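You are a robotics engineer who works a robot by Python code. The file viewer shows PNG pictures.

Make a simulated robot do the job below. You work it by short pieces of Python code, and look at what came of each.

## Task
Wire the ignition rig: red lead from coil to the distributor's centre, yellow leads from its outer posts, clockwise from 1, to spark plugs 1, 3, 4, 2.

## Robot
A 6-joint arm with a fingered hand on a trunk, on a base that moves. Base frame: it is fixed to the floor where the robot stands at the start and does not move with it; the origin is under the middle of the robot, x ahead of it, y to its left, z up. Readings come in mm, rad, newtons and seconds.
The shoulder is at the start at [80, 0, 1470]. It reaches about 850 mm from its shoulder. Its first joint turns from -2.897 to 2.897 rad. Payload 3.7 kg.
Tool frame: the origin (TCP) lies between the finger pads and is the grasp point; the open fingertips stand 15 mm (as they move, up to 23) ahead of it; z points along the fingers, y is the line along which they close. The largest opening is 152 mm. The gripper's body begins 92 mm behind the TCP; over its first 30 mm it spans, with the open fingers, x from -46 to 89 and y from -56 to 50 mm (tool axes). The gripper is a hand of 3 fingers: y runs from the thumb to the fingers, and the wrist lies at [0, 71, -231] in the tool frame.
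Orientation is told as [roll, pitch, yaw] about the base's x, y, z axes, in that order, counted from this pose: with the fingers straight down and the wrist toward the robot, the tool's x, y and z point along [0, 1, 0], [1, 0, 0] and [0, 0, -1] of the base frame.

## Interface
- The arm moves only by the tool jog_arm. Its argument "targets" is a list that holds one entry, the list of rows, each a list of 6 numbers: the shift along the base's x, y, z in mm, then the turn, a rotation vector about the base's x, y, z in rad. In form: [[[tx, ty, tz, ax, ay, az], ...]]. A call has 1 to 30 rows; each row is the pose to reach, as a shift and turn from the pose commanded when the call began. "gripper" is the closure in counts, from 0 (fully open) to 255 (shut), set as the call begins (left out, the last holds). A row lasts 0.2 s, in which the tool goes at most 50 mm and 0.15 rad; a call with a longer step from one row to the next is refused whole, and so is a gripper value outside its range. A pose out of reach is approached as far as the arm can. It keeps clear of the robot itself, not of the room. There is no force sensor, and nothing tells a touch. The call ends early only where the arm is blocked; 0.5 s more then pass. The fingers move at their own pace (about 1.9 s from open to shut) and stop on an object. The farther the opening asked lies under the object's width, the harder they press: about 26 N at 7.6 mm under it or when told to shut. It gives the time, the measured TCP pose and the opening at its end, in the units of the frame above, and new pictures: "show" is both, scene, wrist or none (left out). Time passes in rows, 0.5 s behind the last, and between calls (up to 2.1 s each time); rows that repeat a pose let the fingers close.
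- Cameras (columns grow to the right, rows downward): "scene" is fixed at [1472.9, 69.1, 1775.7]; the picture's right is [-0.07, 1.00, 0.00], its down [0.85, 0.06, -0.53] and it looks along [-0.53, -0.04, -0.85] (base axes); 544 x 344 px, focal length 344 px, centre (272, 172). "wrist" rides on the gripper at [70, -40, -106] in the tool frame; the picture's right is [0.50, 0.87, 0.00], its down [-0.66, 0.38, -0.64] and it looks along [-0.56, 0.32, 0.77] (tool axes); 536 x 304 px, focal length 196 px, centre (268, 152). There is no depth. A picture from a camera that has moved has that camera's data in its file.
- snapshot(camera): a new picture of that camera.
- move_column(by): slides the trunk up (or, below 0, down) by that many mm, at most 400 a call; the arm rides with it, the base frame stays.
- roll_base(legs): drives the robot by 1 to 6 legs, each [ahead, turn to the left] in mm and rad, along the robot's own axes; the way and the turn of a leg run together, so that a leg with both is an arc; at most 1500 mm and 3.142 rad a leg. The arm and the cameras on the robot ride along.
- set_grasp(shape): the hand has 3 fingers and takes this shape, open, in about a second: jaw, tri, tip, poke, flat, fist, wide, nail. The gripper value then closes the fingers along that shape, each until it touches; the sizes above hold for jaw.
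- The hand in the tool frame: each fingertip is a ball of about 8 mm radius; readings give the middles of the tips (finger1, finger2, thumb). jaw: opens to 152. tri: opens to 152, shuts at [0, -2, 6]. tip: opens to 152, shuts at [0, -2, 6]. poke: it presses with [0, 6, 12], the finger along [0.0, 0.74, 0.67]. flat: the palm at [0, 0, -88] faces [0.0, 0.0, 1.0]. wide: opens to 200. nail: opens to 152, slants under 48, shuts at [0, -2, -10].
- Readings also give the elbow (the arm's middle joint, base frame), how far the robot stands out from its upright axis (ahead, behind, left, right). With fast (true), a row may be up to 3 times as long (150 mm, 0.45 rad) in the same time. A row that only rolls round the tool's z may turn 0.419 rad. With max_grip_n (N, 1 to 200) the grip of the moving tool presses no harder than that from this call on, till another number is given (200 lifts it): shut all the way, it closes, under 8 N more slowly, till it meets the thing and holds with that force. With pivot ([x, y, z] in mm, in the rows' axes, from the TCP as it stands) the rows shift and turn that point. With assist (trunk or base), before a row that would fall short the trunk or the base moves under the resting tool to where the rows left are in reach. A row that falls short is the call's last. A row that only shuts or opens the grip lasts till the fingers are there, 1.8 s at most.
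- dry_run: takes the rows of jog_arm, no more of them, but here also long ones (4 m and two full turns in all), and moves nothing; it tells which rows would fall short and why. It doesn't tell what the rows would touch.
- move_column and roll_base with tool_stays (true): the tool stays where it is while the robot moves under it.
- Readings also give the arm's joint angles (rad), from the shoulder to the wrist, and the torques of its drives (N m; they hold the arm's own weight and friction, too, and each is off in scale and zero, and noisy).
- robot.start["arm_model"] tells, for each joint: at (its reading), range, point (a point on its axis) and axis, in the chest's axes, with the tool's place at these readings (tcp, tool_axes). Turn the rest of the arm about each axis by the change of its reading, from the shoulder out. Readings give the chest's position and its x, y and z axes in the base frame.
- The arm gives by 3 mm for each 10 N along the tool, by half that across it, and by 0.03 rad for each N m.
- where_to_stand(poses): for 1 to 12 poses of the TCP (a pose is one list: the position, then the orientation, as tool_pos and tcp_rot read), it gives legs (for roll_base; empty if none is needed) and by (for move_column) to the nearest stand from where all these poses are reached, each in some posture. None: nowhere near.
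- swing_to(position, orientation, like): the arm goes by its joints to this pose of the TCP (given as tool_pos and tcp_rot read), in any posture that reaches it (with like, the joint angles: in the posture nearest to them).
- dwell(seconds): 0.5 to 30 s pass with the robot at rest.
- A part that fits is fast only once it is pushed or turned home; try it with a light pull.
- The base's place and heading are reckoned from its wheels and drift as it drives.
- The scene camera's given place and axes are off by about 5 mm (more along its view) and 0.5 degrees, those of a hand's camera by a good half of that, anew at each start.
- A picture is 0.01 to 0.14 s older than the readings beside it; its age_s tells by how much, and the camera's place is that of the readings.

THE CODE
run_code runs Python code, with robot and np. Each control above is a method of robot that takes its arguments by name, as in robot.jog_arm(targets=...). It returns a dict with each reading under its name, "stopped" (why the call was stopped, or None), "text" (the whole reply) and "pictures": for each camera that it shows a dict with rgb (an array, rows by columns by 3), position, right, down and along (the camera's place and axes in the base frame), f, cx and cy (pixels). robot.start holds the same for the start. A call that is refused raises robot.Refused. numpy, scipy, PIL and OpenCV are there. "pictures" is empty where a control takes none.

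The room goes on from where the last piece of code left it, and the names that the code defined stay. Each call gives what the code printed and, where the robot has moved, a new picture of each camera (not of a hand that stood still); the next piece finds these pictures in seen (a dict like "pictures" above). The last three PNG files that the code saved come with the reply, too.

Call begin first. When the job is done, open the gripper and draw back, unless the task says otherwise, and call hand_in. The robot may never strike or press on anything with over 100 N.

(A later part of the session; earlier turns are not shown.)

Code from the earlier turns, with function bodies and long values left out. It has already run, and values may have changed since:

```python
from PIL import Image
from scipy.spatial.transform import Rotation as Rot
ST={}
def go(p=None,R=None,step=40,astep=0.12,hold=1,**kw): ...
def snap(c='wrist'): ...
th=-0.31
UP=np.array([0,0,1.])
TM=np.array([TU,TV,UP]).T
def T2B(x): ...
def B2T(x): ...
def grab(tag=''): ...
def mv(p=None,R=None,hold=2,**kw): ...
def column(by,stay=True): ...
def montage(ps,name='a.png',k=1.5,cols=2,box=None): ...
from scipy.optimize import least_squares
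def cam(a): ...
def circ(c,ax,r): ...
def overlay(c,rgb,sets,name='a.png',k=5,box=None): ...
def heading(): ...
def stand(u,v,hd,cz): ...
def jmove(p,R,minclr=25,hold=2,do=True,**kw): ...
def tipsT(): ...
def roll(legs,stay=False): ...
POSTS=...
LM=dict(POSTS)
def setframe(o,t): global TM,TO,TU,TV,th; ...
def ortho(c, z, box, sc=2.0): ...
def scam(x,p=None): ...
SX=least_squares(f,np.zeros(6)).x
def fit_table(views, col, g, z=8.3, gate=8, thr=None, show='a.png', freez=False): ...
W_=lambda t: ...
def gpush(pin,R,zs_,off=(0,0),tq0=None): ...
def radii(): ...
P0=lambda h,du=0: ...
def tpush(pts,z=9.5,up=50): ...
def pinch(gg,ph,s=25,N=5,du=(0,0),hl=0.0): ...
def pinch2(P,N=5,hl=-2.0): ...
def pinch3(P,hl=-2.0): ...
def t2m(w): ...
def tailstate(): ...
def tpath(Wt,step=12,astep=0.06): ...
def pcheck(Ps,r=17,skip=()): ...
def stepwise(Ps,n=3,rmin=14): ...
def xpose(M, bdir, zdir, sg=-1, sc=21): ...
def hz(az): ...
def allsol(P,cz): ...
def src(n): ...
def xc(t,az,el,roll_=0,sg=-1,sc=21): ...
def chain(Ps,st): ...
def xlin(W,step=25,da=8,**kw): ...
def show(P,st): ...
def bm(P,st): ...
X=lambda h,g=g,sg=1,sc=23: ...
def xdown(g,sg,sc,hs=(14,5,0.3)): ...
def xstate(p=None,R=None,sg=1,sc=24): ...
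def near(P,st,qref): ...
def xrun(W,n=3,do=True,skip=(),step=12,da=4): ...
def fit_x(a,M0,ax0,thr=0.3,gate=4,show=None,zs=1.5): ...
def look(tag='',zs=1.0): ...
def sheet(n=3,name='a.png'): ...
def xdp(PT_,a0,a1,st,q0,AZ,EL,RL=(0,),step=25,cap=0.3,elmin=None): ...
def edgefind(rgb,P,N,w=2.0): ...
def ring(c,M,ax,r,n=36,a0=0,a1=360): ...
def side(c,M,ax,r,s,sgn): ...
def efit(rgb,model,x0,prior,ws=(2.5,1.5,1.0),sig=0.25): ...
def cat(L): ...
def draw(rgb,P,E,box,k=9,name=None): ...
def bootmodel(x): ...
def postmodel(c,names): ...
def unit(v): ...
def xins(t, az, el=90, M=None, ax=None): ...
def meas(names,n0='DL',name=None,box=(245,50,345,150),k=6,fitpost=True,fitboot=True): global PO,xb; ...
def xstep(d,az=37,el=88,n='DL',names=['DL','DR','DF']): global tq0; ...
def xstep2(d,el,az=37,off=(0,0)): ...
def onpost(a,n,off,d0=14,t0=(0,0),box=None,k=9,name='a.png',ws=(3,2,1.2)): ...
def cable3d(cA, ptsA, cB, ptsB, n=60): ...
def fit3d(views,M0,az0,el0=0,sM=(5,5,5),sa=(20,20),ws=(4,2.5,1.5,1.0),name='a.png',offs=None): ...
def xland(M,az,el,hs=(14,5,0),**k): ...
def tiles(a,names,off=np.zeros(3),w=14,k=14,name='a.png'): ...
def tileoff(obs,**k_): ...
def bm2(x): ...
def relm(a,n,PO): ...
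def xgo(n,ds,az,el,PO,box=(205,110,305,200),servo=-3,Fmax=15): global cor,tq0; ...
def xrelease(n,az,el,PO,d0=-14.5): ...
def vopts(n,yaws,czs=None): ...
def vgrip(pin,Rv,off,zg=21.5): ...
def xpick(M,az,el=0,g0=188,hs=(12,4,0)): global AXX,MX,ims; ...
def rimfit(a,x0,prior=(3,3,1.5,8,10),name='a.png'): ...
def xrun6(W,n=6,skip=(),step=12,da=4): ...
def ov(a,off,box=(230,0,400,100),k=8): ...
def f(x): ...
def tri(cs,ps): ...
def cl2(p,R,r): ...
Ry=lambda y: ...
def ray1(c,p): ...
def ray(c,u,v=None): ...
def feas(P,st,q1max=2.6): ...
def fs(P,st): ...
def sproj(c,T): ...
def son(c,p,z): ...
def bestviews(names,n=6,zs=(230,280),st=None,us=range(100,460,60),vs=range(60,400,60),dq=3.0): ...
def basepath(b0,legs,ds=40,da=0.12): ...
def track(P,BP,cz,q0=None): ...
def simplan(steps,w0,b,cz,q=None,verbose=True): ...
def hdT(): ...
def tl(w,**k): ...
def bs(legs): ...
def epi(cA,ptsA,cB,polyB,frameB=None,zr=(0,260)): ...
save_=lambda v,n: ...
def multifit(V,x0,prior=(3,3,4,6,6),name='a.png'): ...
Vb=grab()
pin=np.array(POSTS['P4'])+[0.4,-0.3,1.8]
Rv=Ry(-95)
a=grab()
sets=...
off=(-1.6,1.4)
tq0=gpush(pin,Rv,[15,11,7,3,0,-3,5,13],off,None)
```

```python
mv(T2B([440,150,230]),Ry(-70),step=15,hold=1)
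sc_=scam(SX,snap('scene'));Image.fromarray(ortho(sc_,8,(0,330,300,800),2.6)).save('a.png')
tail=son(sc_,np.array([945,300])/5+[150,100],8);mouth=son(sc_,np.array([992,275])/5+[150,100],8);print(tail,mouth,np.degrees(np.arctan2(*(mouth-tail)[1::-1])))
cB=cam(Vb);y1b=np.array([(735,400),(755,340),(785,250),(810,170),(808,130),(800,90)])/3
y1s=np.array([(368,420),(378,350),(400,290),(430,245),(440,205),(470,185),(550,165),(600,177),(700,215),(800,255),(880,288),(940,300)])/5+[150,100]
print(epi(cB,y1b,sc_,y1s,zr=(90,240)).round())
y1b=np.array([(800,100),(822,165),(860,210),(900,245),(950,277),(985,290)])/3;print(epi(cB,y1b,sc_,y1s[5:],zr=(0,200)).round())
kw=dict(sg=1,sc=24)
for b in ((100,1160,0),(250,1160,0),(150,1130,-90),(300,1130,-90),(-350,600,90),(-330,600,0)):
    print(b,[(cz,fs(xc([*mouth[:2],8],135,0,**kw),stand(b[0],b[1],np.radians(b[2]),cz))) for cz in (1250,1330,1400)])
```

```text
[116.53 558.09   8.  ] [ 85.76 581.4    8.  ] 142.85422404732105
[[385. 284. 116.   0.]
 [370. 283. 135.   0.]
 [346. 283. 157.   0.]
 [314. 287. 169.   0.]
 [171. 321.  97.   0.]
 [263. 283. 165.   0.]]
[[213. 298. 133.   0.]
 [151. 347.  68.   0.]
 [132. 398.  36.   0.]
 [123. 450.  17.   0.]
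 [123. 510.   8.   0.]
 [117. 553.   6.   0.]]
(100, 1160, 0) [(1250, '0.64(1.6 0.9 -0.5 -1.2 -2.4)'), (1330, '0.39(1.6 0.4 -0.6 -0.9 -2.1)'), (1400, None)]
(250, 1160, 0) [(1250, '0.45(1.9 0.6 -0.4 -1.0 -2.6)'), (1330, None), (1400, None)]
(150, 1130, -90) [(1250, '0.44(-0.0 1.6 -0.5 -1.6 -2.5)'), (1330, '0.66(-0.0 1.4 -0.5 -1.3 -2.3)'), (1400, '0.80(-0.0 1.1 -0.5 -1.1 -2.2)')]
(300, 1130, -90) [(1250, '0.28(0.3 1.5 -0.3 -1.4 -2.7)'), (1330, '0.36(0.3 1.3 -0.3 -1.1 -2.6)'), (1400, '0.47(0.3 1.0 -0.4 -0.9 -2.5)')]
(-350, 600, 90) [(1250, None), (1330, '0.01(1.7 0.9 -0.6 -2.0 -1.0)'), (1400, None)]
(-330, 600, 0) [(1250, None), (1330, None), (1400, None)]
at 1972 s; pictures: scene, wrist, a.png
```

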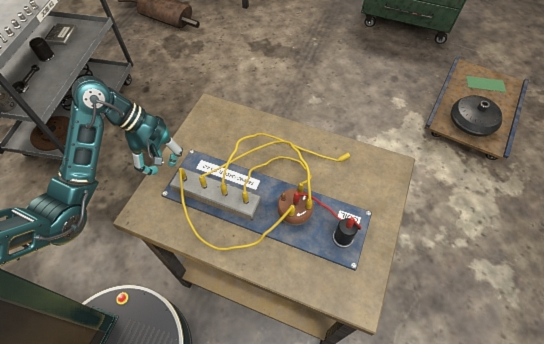

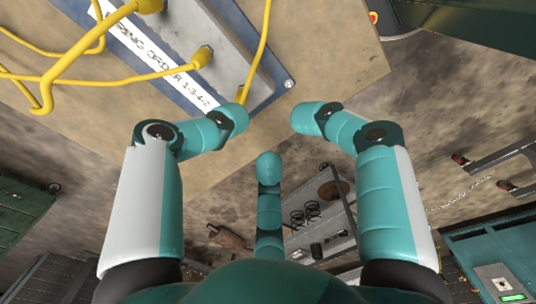

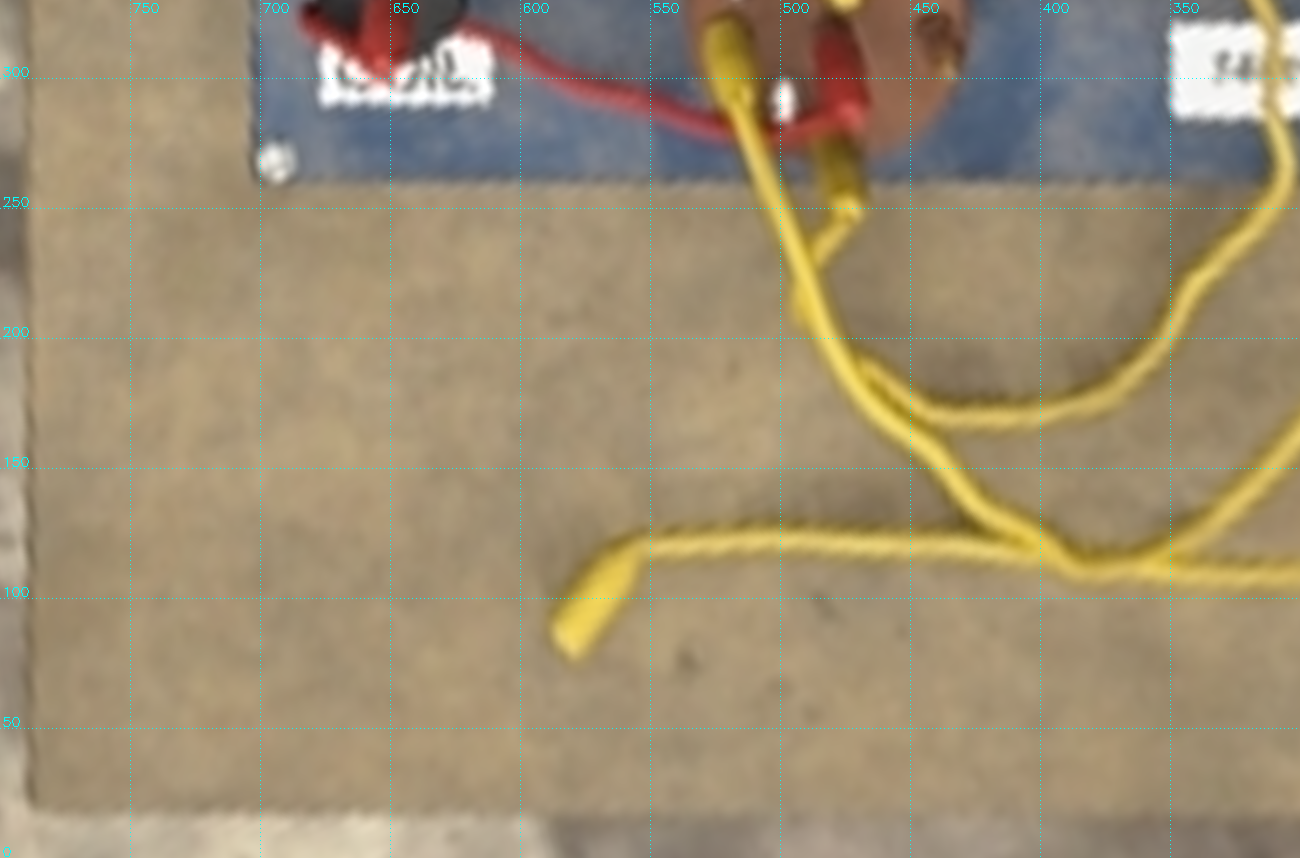

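```python
PL=[('tool',[110,615,50,130,5]),('base',[[-20,0],[0,np.pi/2]]),('tool',[190,640,130,115,20]),('base',[[200,0]]),('tool',[290,640,230,100,35]),('base',[[227,0]]),('tool',[380,620,255,80,45]),
    ('base',[[362*np.pi/4,-np.pi/4]]),('tool',[440,585,250,55,50]),('base',[[362*np.pi/4,-np.pi/4],[100,0]]),('tool',[450,510,240,20,55]),('base',[[300,0]]),('tool',[440,440,230,-10,62]),('base',[[260,0],[0,-np.pi/3]]),
    ('tool',[405,415,190,-35,78]),('tool',[360,447,140,-38,86]),('tool',[353,452,88,-38,87])]
for cz in (1330,1370):print(cz,simplan(PL,[84,583,8,143,0],(150,1130,-np.pi/2),cz))
```

```text
tool [110, 615, 50, 130, 5] m 0.47 (9.2, 'table') base [150.0, 1130.0, -1.6] q [-0.1  0.3  1.7 -0.5 -1.5 -2.3]
base [[-20.0, 0.0], [0.0, 1.57]] m 0.51 (41.2, 'table') base [150.0, 1150.0, 0.0] q [ 1.7  0.6  1.2 -0.4 -1.3 -2.3]
tool [190, 640, 130, 115, 20] m 0.40 (51.5, 'table') base [150.0, 1150.0, 0.0] q [ 1.6  0.5  1.7 -0.5 -1.6 -2.1]
base [[200, 0]] m 0.44 (123.4, 'table') base [350.0, 1150.0, 0.0] q [ 2.   0.6  1.5 -0.2 -1.4 -2.4]
tool [290, 640, 230, 100, 35] m 0.29 (91.4, 'CO') base [350.0, 1150.0, 0.0] q [ 1.8  0.6  2.  -0.4 -1.7 -2. ]
base [[227, 0]] m 0.34 (92.9, 'CO') base [577.0, 1150.0, 0.0] q [ 2.3  0.8  1.5 -0.1 -1.4 -2.2]
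tool [380, 620, 255, 80, 45] m 0.46 (87.8, 'CO') base [577.0, 1150.0, 0.0] q [ 2.   0.7  1.8 -0.5 -1.5 -1.8]
base [[284.31, -0.79]] m 0.51 (102.5, 'CO') base [833.1, 1043.9, -0.8] q [ 1.8  0.7  1.6  0.  -1.3 -2.1]
tool [440, 585, 250, 55, 50] m 0.53 (104.5, 'CO') base [833.1, 1043.9, -0.8] q [ 1.5  0.6  1.8 -0.6 -1.5 -1.6]
base [[284.31, -0.79], [100.0, 0.0]] m 0.41 (125.9, 'CO') base [939.1, 687.9, -1.6] q [ 1.8  0.4  2.1  0.3 -1.5 -2.2]
tool [450, 510, 240, 20, 55] m 0.29 (116.7, 'DF') base [939.1, 687.9, -1.6] q [ 1.2  0.3  2.2 -0.7 -1.6 -1.6]
base [[300, 0]] m 0.26 (116.7, 'DF') base [939.1, 387.9, -1.6] q [ 2.2  0.4  2.1  0.1 -1.4 -2.1]
tool [440, 440, 230, -10, 62] m 0.36 (111.8, 'DF') base [939.1, 387.9, -1.6] q [ 1.6  0.3  2.2 -0.8 -1.4 -1.4]
base [[260.0, 0.0], [0.0, -1.05]] m 0.42 (115.8, 'DF') base [939.1, 127.9, -2.6] q [ 1.3  0.3  2.1 -0.2 -1.2 -1.8]
tool [405, 415, 190, -35, 78] m 0.51 (68.0, 'P1') base [939.1, 127.9, -2.6] q [ 0.9  0.2  1.8 -1.1 -1.1 -0.8]
tool [360, 447, 140, -38, 86] m 0.82 (21.2, 'P1') base [939.1, 127.9, -2.6] q [ 0.9  0.3  1.3 -1.5 -1.  -0.2]
tool [353, 452, 88, -38, 87] m 0.81 (-1.6, 'DR') base [939.1, 127.9, -2.6] q [ 0.9  0.4  1.  -1.7 -1.   0.2]
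1330 0.2557619702318714
tool [110, 615, 50, 130, 5] m 0.60 (9.2, 'table') base [150.0, 1130.0, -1.6] q [-0.1  0.3  1.6 -0.5 -1.4 -2.2]
base [[-20.0, 0.0], [0.0, 1.57]] m 0.63 (41.2, 'table') base [150.0, 1150.0, 0.0] q [ 1.7  0.6  1.  -0.4 -1.1 -2.3]
tool [190, 640, 130, 115, 20] m 0.51 (51.5, 'table') base [150.0, 1150.0, 0.0] q [ 1.6  0.5  1.6 -0.5 -1.5 -2. ]
base [[200, 0]] m 0.55 (123.4, 'table') base [350.0, 1150.0, 0.0] q [ 2.   0.6  1.4 -0.2 -1.3 -2.3]
tool [290, 640, 230, 100, 35] m 0.40 (91.4, 'CO') base [350.0, 1150.0, 0.0] q [ 1.8  0.5  1.9 -0.4 -1.6 -1.9]
base [[227, 0]] m 0.45 (92.9, 'CO') base [577.0, 1150.0, 0.0] q [ 2.3  0.7  1.4 -0.1 -1.3 -2.2]
tool [380, 620, 255, 80, 45] m 0.56 (87.8, 'CO') base [577.0, 1150.0, 0.0] q [ 2.   0.6  1.7 -0.5 -1.4 -1.7]
base [[284.31, -0.79]] m 0.61 (102.5, 'CO') base [833.1, 1043.9, -0.8] q [ 1.8  0.7  1.5  0.  -1.2 -2.2]
tool [440, 585, 250, 55, 50] m 0.63 (104.5, 'CO') base [833.1, 1043.9, -0.8] q [ 1.5  0.5  1.7 -0.6 -1.4 -1.6]
base [[284.31, -0.79], [100.0, 0.0]] m 0.46 (125.9, 'CO') base [939.1, 687.9, -1.6] q [ 1.8  0.4  2.1  0.3 -1.4 -2.3]
tool [450, 510, 240, 20, 55] m 0.35 (116.7, 'DF') base [939.1, 687.9, -1.6] q [ 1.2  0.2  2.2 -0.7 -1.5 -1.5]
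base [[300, 0]] m 0.32 (116.7, 'DF') base [939.1, 387.9, -1.6] q [ 2.2  0.3  2.   0.1 -1.2 -2.1]
tool [440, 440, 230, -10, 62] m 0.44 (111.8, 'DF') base [939.1, 387.9, -1.6] q [ 1.6  0.2  2.1 -0.8 -1.3 -1.3]
base [[260.0, 0.0], [0.0, -1.05]] m 0.50 (115.8, 'DF') base [939.1, 127.9, -2.6] q [ 1.3  0.3  2.  -0.2 -1.  -1.8]
tool [405, 415, 190, -35, 78] m 0.59 (68.0, 'P1') base [939.1, 127.9, -2.6] q [ 0.9  0.2  1.7 -1.2 -1.  -0.6]
tool [360, 447, 140, -38, 86] m 0.81 (21.2, 'P1') base [939.1, 127.9, -2.6] q [ 0.9  0.3  1.1 -1.6 -1.   0. ]
tool [353, 452, 88, -38, 87] m 0.65 (-1.6, 'DR') base [939.1, 127.9, -2.6] q [ 0.9  0.5  0.7 -1.8 -1.   0.4]
1370 0.3226370562736376
at 1972 s; pictures: none, as the robot has not moved
```

```python
print([son(sc_,p,-822+130).round()[:2].tolist() for p in ((425,125),(507,157),(528,80),(458,57))])
column(1450-ST['chest'][2],stay=False);print(B2T(ST['p']).round(),ST['q'].round(2))
roll([[0,np.radians(86)-hdT()],[810,0.07]]);s1=snap('scene')
b=B2T(ST['chest']);roll([[(b[0]-577)*np.pi/2,np.pi-hdT()]]);s2=snap('scene');montage([s1,s2],'a.png',1.6,2)
```

```text
[[-816.0, 947.0], [-752.0, 1420.0], [-1460.0, 1522.0], [-1522.0, 1064.0]]
[439. 149. 303.] [-1.44  0.65  0.    1.7  -0.69 -1.94 -2.36]
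base [943.72 800.45 626.05] hd 1.574 tool [ 482.09 1001.76  303.15] q [-1.44  0.65  0.    1.71 -0.69 -1.94 -2.37] None
base [ 568.01 1158.73  625.15] hd 3.202 tool [392.69 685.56 304.45] q [-1.45  0.65  0.    1.71 -0.69 -1.94 -2.36] None
at 1983 s; pictures: scene, wrist, a.png
```

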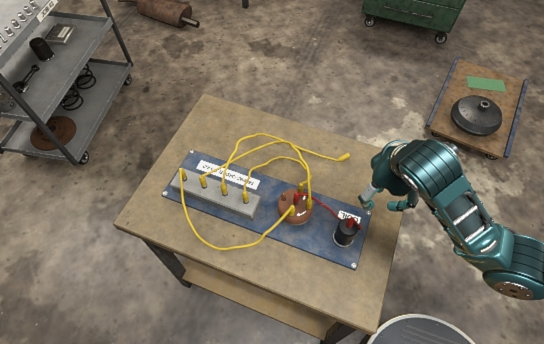

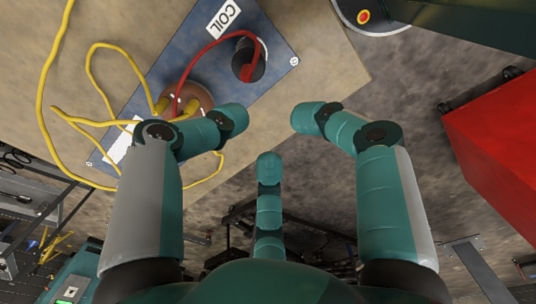

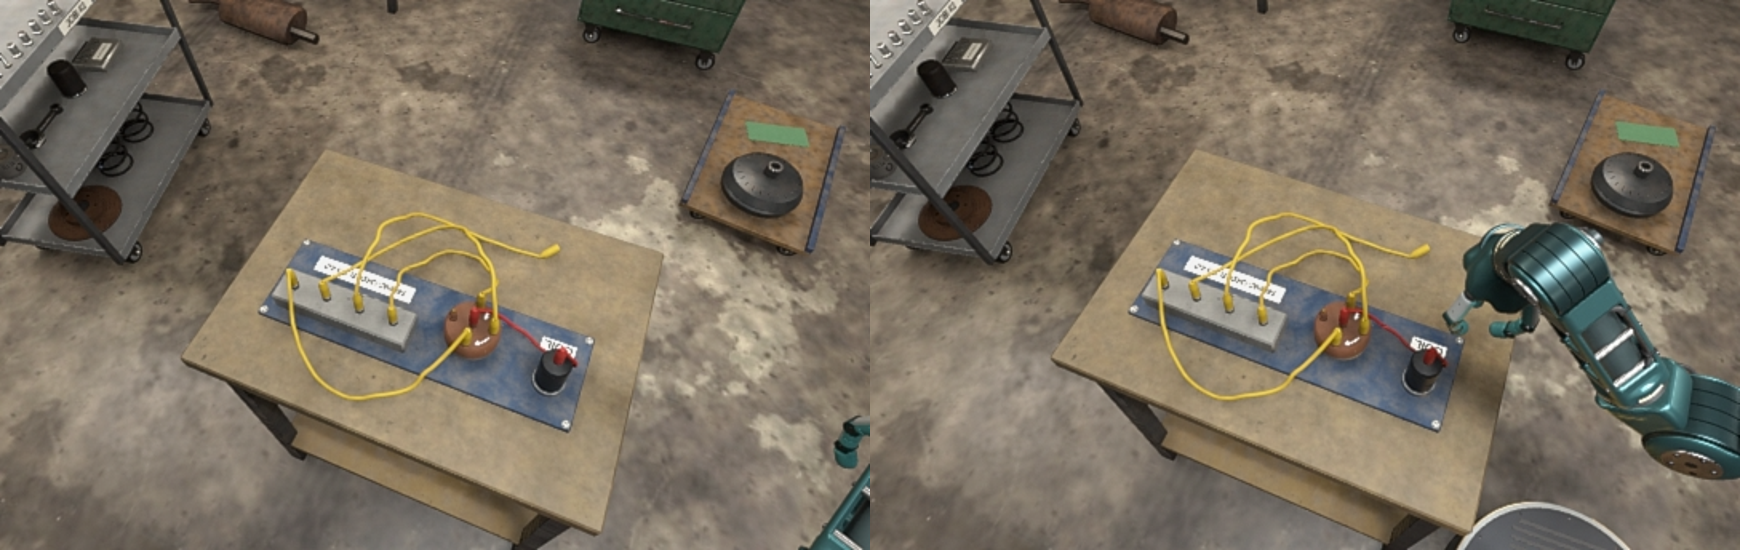

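```python
a=grab();Image.fromarray(ortho(cam(a),9,(150,640,40,860),1.9)).save('a.png');Image.fromarray(ortho(scam(SX,snap('scene')),7,(150,640,40,860),1.9)).save('b.png')
```

```text
at 1983 s; pictures: a.png, b.png
```

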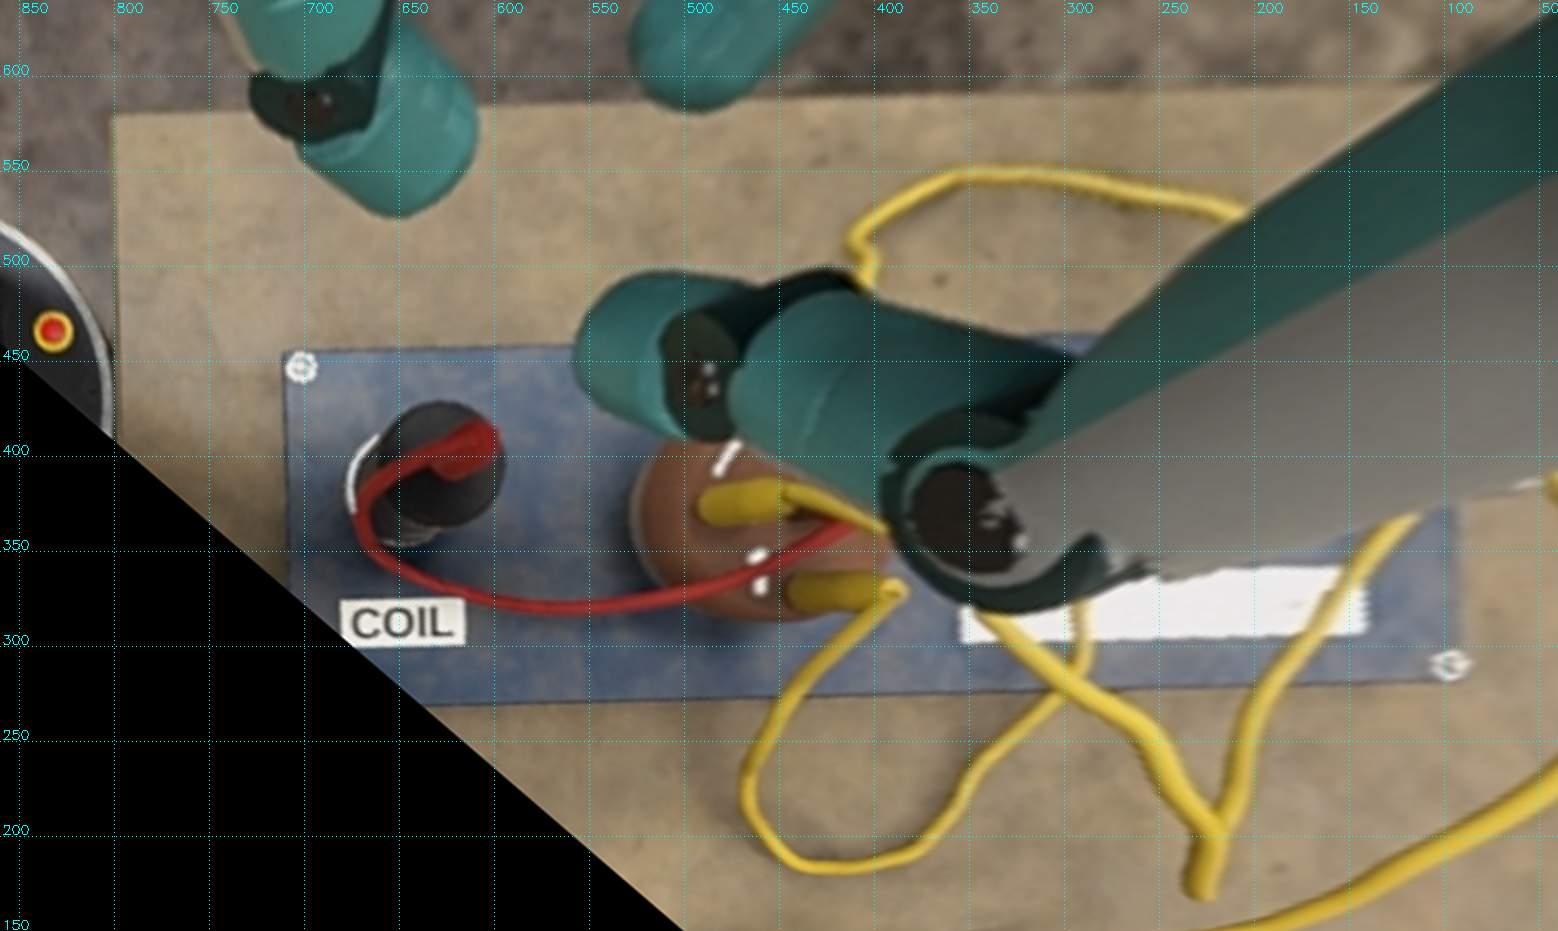

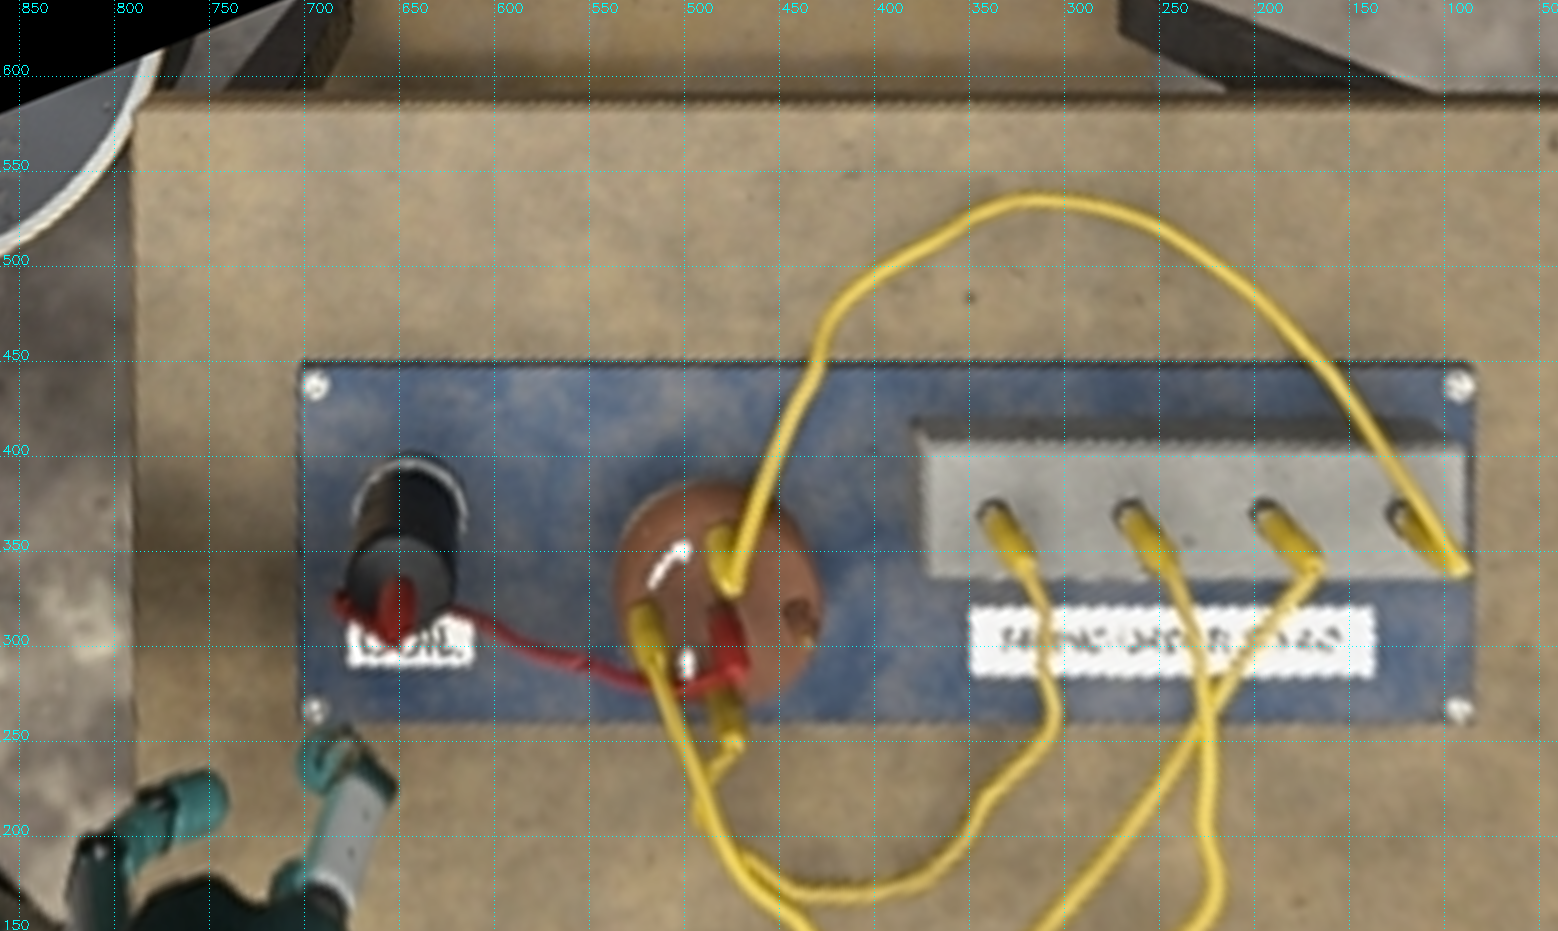

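```python
LM['sFL']=(437,694,10)
def fix2(mine,true):
    A,B=np.array(mine,float),np.array(true,float);a_,b_=A-A.mean(0),B-B.mean(0)
    ang=np.arctan2((b_[:,0]*a_[:,1]-b_[:,1]*a_[:,0]).sum(),(a_*b_).sum());cw=T2B([*A.mean(0),0]);t_=th+ang
    setframe(cw-Rot.from_rotvec([0,0,t_]).apply([*B.mean(0),0]),t_);print('rot %.3f'%ang,'base',B2T(ST['chest']).round(),'hd %.3f'%hdT())
fix2([(447,702),(290,97)],[(437,694),(266,93)])
b=B2T(ST['chest']);ang=np.arctan2(1150-b[1],120-b[0]);dh=(ang-hdT()+np.pi)%(2*np.pi)-np.pi
roll([[0,dh],[np.hypot(1150-b[1],120-b[0]),0],[0,0.6]])
print(B2T(ST['p']).round(),ST['q'].round(2))
```

```text
rot 0.023 base [ 569. 1148.  625.] hd -3.104
base [ 112.05 1145.    626.05] hd -2.497 tool [224.45 652.49 305.25] q [-1.44  0.65  0.    1.71 -0.69 -1.94 -2.36] None
[224. 652. 305.] [-1.44  0.65  0.    1.7  -0.69 -1.94 -2.36]
at 1988 s; pictures: scene, wrist
```

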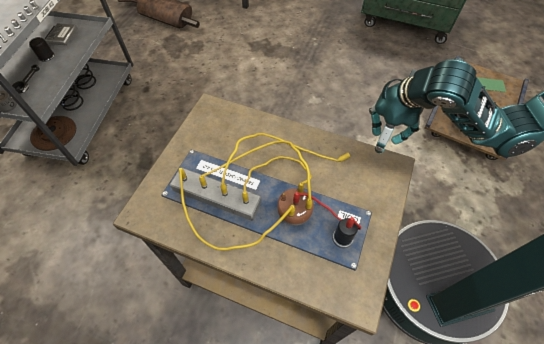

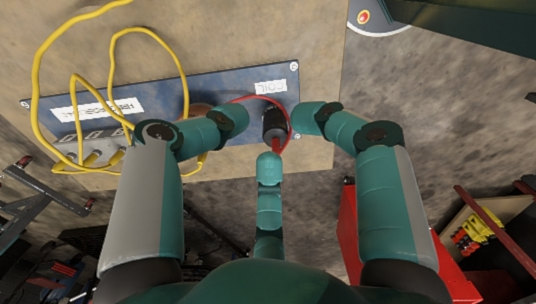

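```python
P=xc([90,640,170],143,0,**kw);b0=(*B2T(ST['chest'])[:2],hdT());print(fs(P,(ST['chest'],heading())),track(P,basepath(b0,[[0,-b0[2]]]),ST['chest'][2]))
jmove(*P,gripper=150);column(-60,stay=True);roll([[0,-hdT()]],stay=True)
```

```text
0.48(-1.2 1.6 -0.5 -1.5 -2.3) (0.39, array([-1.18,  0.42,  0.  ,  1.58, -0.53, -1.52, -2.35]), array([ 1.65,  0.53,  0.  ,  1.39, -0.36, -1.32, -2.6 ]))
jpath 5 clear (160.5, 'table', 0) box [112. 628. 176.] [201. 642. 280.] q [-1.18  0.42  0.    1.58 -0.53 -1.52 -2.35]
base [ 111.88 1145.15  564.95] hd 0.094 tool [162.03 631.47 174.05] q [ 1.65  0.59  0.    1.52 -0.36 -1.5  -2.66] None
at 2012 s; pictures: scene, wrist
```

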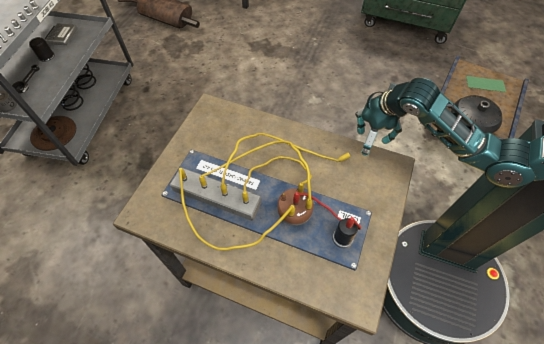

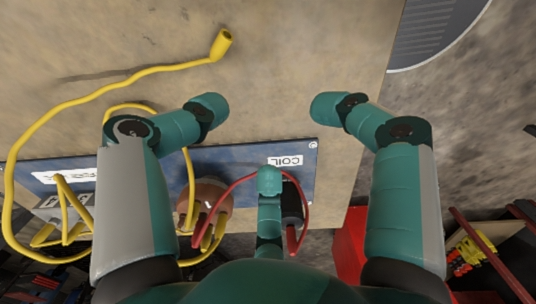

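```python
a=grab();Image.fromarray(ortho(cam(a),8,(0,480,200,860),2.3)).save('a.png')
```

```text
at 2012 s; pictures: a.png
```

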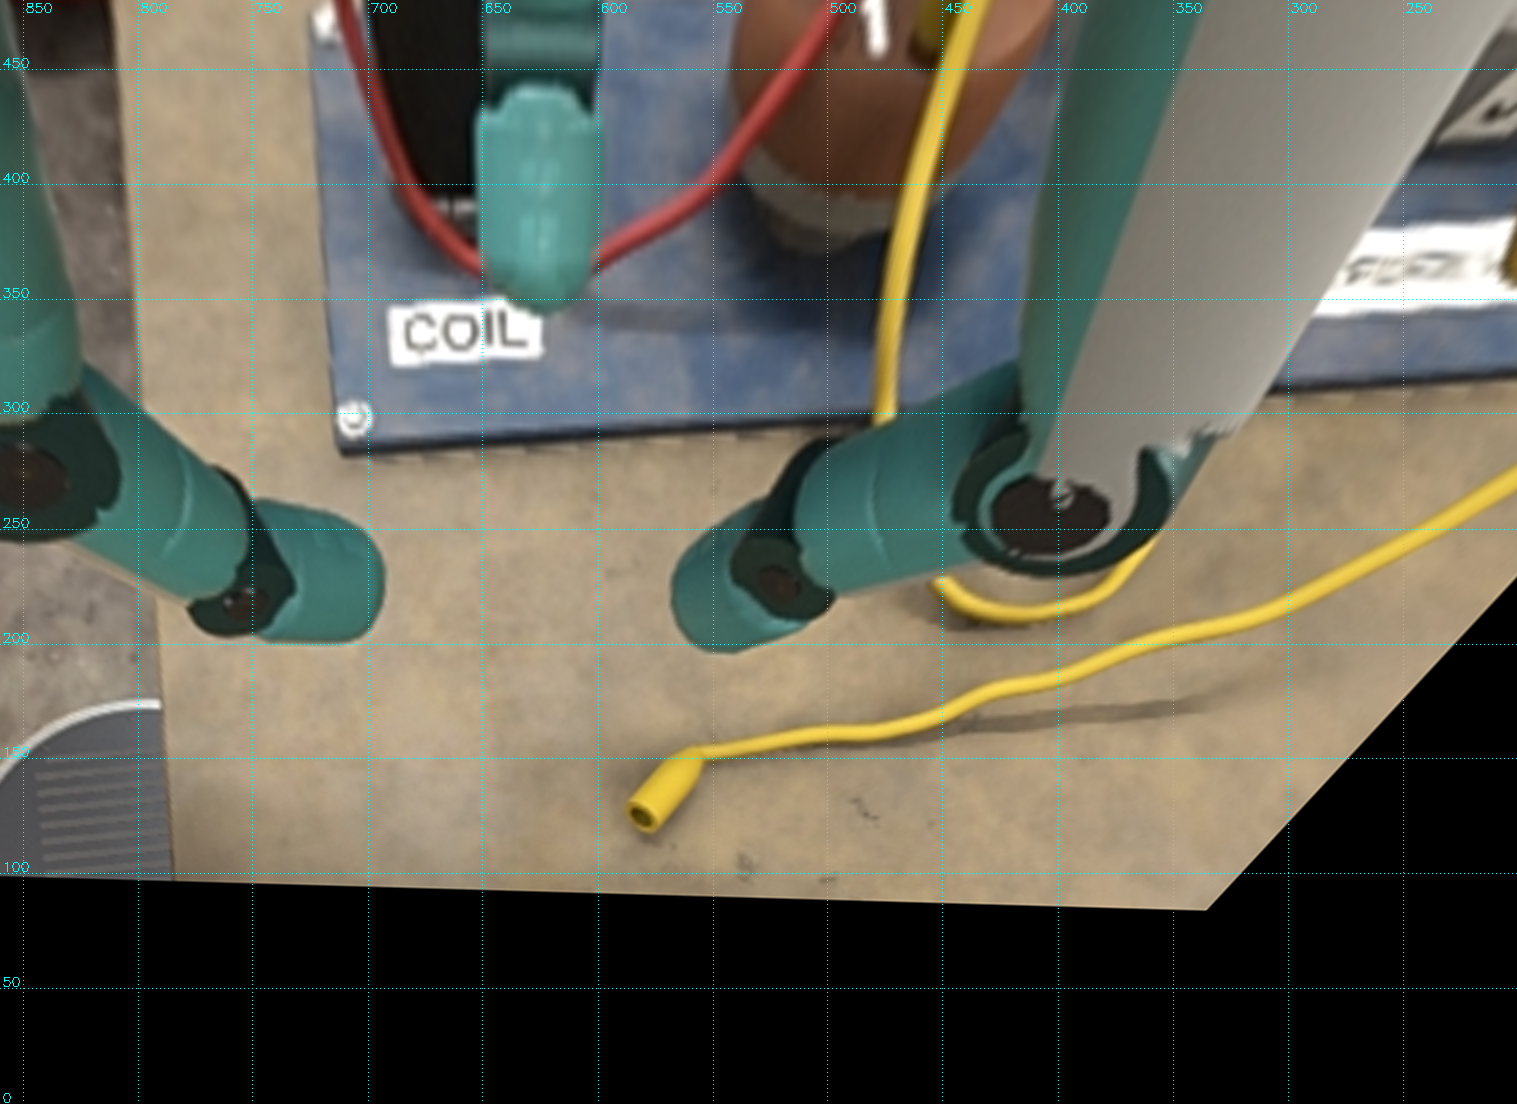

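```python
fix2([(298,706),(125,581),(320,200)],[(266,694),(85,581),(255,188)])
st=(ST['chest'],heading())
for cz in (1290,1320,1350):print(cz,[fs(xc([85,581,z],az_,0,**kw),(np.r_[ST['chest'][:2],cz],heading())) for z,az_ in ((8,143),(8,135),(100,143))])
```

```text
rot 0.065 base [ 109. 1145.  565.] hd 0.028
1290 ['0.49(1.7 1.0 -0.4 -1.1 -2.5)', '0.66(1.7 0.9 -0.5 -1.2 -2.3)', '0.38(1.7 1.2 -0.4 -1.4 -2.6)']
1320 ['0.55(1.7 0.8 -0.4 -1.0 -2.5)', '0.69(1.7 0.7 -0.5 -1.0 -2.3)', '0.41(1.7 1.1 -0.4 -1.3 -2.6)']
1350 ['0.61(1.7 0.6 -0.5 -0.9 -2.4)', '0.45(1.7 0.5 -0.6 -0.9 -2.1)', '0.45(1.7 1.1 -0.4 -1.2 -2.6)']
at 2012 s; pictures: none, as the robot has not moved
```

```python
column(1325-ST['chest'][2],stay=True)
mv(*xc([85,581,70],143,0,**kw),step=15,hold=2,gripper=188);V=[grab()]
mv(*xc([85,581,45],120,0,**kw),step=10,hold=2);V.append(grab())
mv(*xc([85,581,28],143,0,**kw),step=8,hold=3);V.append(grab())
g=fit_table(V,'y',(85,581,143),z=10,show='b.png');xb3=multifit(V,[g[0],g[1],10,g[2],0])
```

```text
boot at [ 83.57 584.48] z 10.0 az 130.8 n [101, 136, 127] rms 0.65
[ 82.3 584.7  15.3 126.3  12.1] [0.5 0.5 0.9 0.3 0.5] [ 0.2 -0.9  0.2  0.2  0.5 -0.1 -0.5  0.1 -0. ]
at 2019 s; pictures: scene, wrist, a.png
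```

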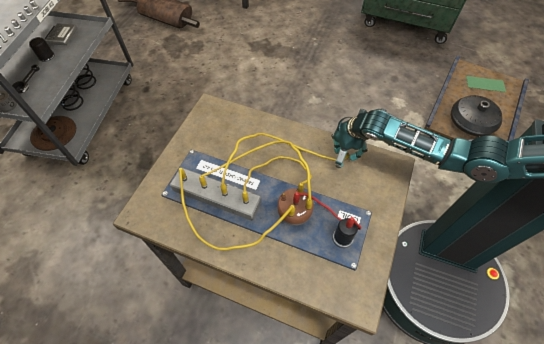

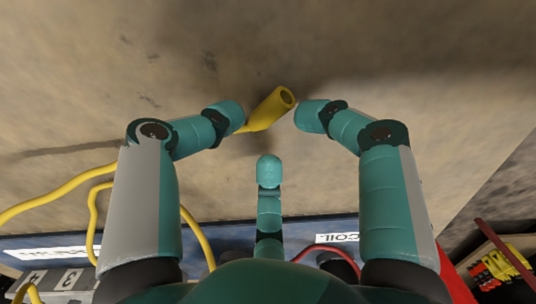

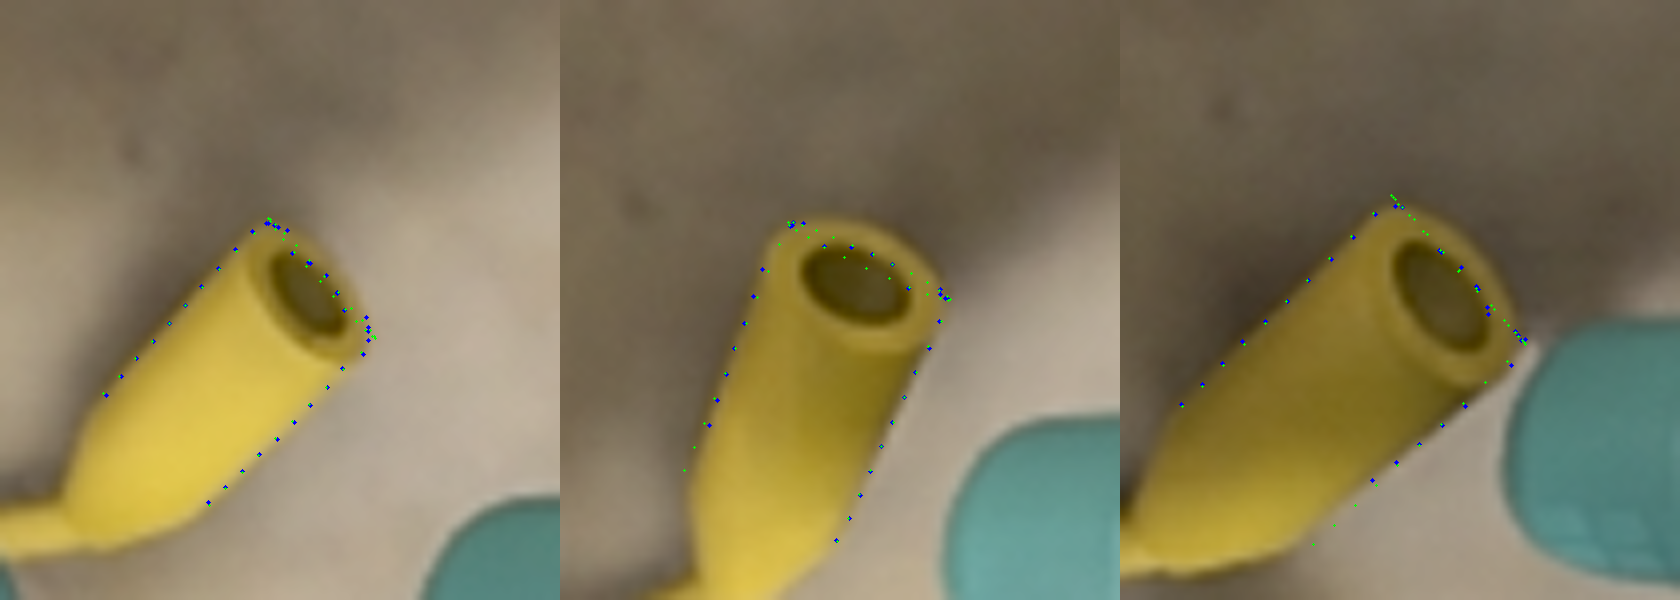

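```python
montage(V,'b.png',7,3,(225,65,310,150))
for e0,z0 in ((-15,19),(-8,14)):xb3=multifit(V,[85,582,z0,136,e0],prior=(4,4,5,8,8))
```

```text
[ 82.6 582.1  19.8 132.9 -11.4] [0.4 0.5 0.7 0.3 0.4] [ 0.  -0.7  0.5  0.2  0.6 -0.1 -0.3  0.  -0.4]
[ 82.2 582.9  19.2 130.9  -4.7] [0.4 0.5 0.7 0.3 0.5] [ 0.1 -0.8  0.3  0.1  0.7  0.1 -0.3  0.  -0.4]
at 2019 s; pictures: b.png, a.png
```

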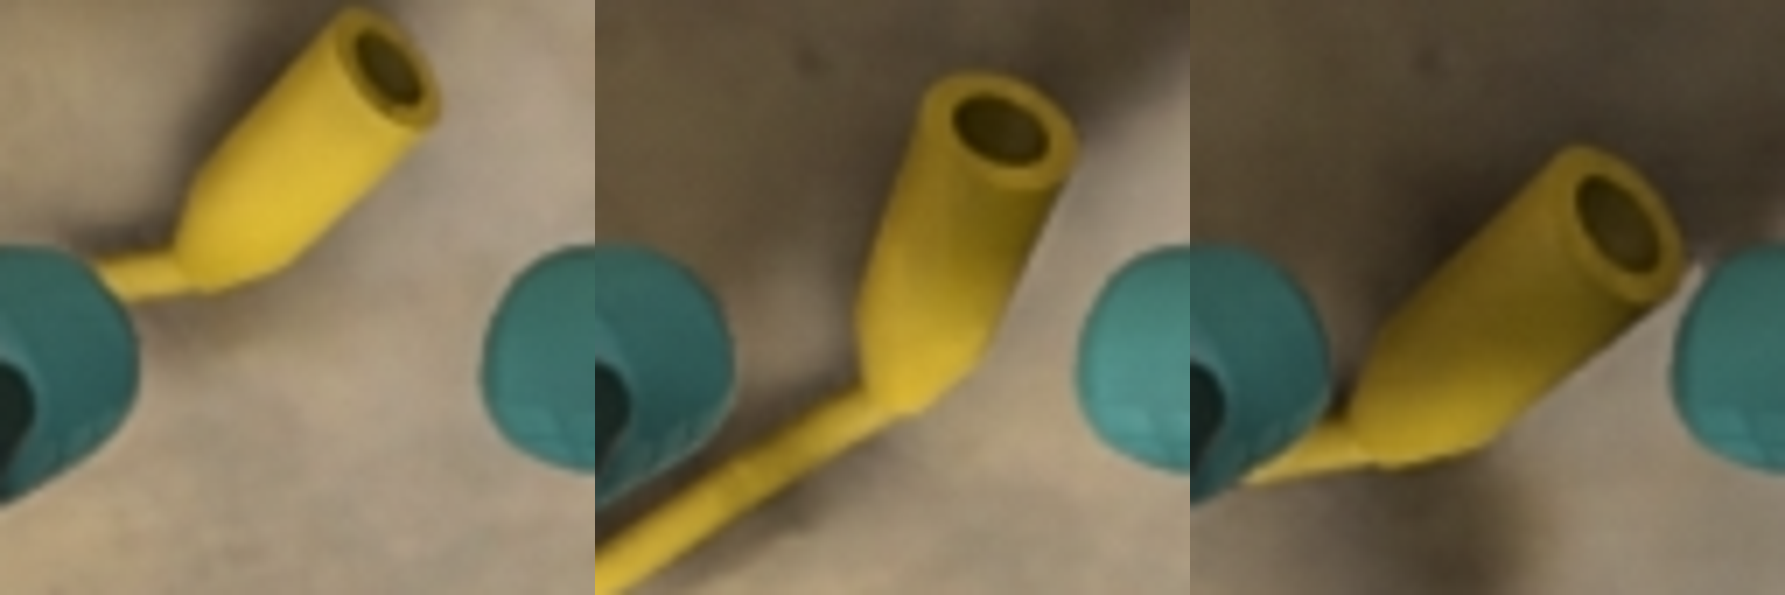

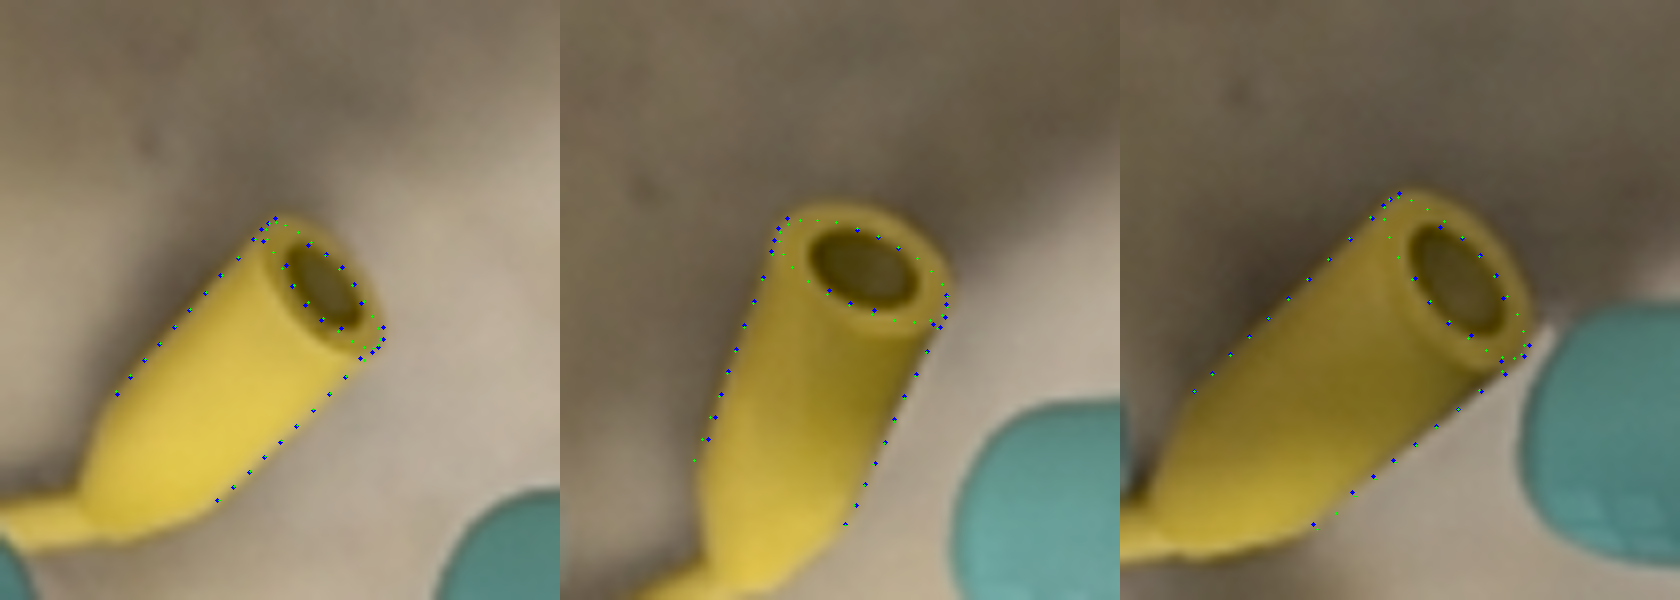

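```python
cs=[cam(v) for v in V];o=np.array([225,65])
print('mouth',tri(cs,[np.array(p)/7+o for p in ((388,69),(1000-595,130),(1617-1190,224))]).round(1),'tail',tri(cs,[np.array(p)/7+o for p in ((192,270),(892-595,398),(1368-1190,445))]).round(1))
xb3=multifit(V,[83,582,20.5,136,-21],prior=(4,4,5,8,4))
```

```text
mouth [ 84.5 582.7  13.6] tail [113.1 552.8   2.9]
[ 82.6 582.2  19.8 132.9 -11.4] [0.4 0.5 0.7 0.2 0.4] [ 0.  -0.8  0.5  0.2  0.6 -0.1 -0.3  0.  -0.3]
at 2019 s; pictures: a.png
```

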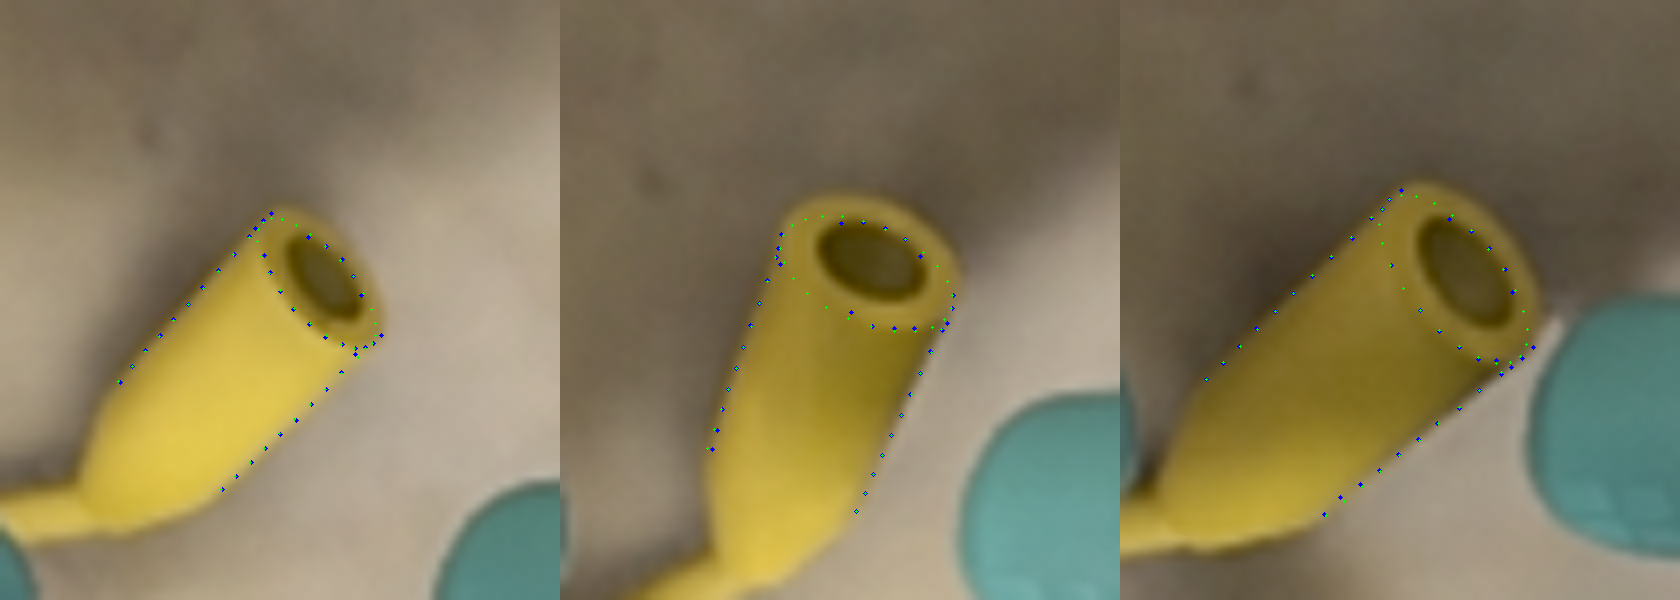

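```python
def holefit(V,x0,prior=(4,4,5,8,8,0.3),name='a.png'):
    cs=[cam(v) for v in V];x=np.array([*x0,5.0],float);x0=x.copy()
    def m(x,c):
        e=np.radians(x[4]);M,ax=T2B(x[:3]),TM@(-hz(x[3])*np.cos(e)+np.array([0,0,np.sin(e)]))
        return cat([side(c,M,ax,8.15,np.arange(2,27,2.5),s_) for s_ in (1,-1)]+[ring(c,M,ax,x[5],20)])
    D=np.zeros(3*len(V))
    for w in (1.8,1.3,1):
        E=[edgefind(c['rgb'],*m(x+np.r_[D[3*i:3*i+3],0,0,0],c),w) for i,c in enumerate(cs)]
        def f(y):
            x,D=y[:6],y[6:];o=[]
            for i,(c,(e,ok)) in enumerate(zip(cs,E)):
                P,N=m(x+np.r_[D[3*i:3*i+3],0,0,0],c);o.append((((P-e)*N).sum(1)[ok]+0)/0.3)
            return np.r_[np.concatenate(o),(x-x0)/prior,D/0.6]
        r=least_squares(f,np.r_[x,D],loss='soft_l1');x,D=r.x[:6],r.x[6:]
    print(x.round(1),np.sqrt(np.diag(np.linalg.inv(r.jac.T@r.jac)))[:6].round(1),D.round(1));L=[]
    for i,(c,(e,ok)) in enumerate(zip(cs,E)):
        P,N=m(x+np.r_[D[3*i:3*i+3],0,0,0],c);b=P.mean(0).astype(int);L.append(draw(c['rgb'],P,e[ok],(b[0]-35,b[1]-35,b[0]+35,b[1]+40),8))
    Image.fromarray(np.hstack(L)).save(name);return x
xb3=holefit(V,[82.3,583,19.8,135,-18])
```

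```text
[ 81.5 583.   21.3 134.6 -18.    5.1] [0.4 0.5 0.7 0.3 0.7 0.1] [ 0.2 -0.9  0.4 -0.   0.8  0.  -0.2  0.  -0.5]
at 2019 s; pictures: a.png
```

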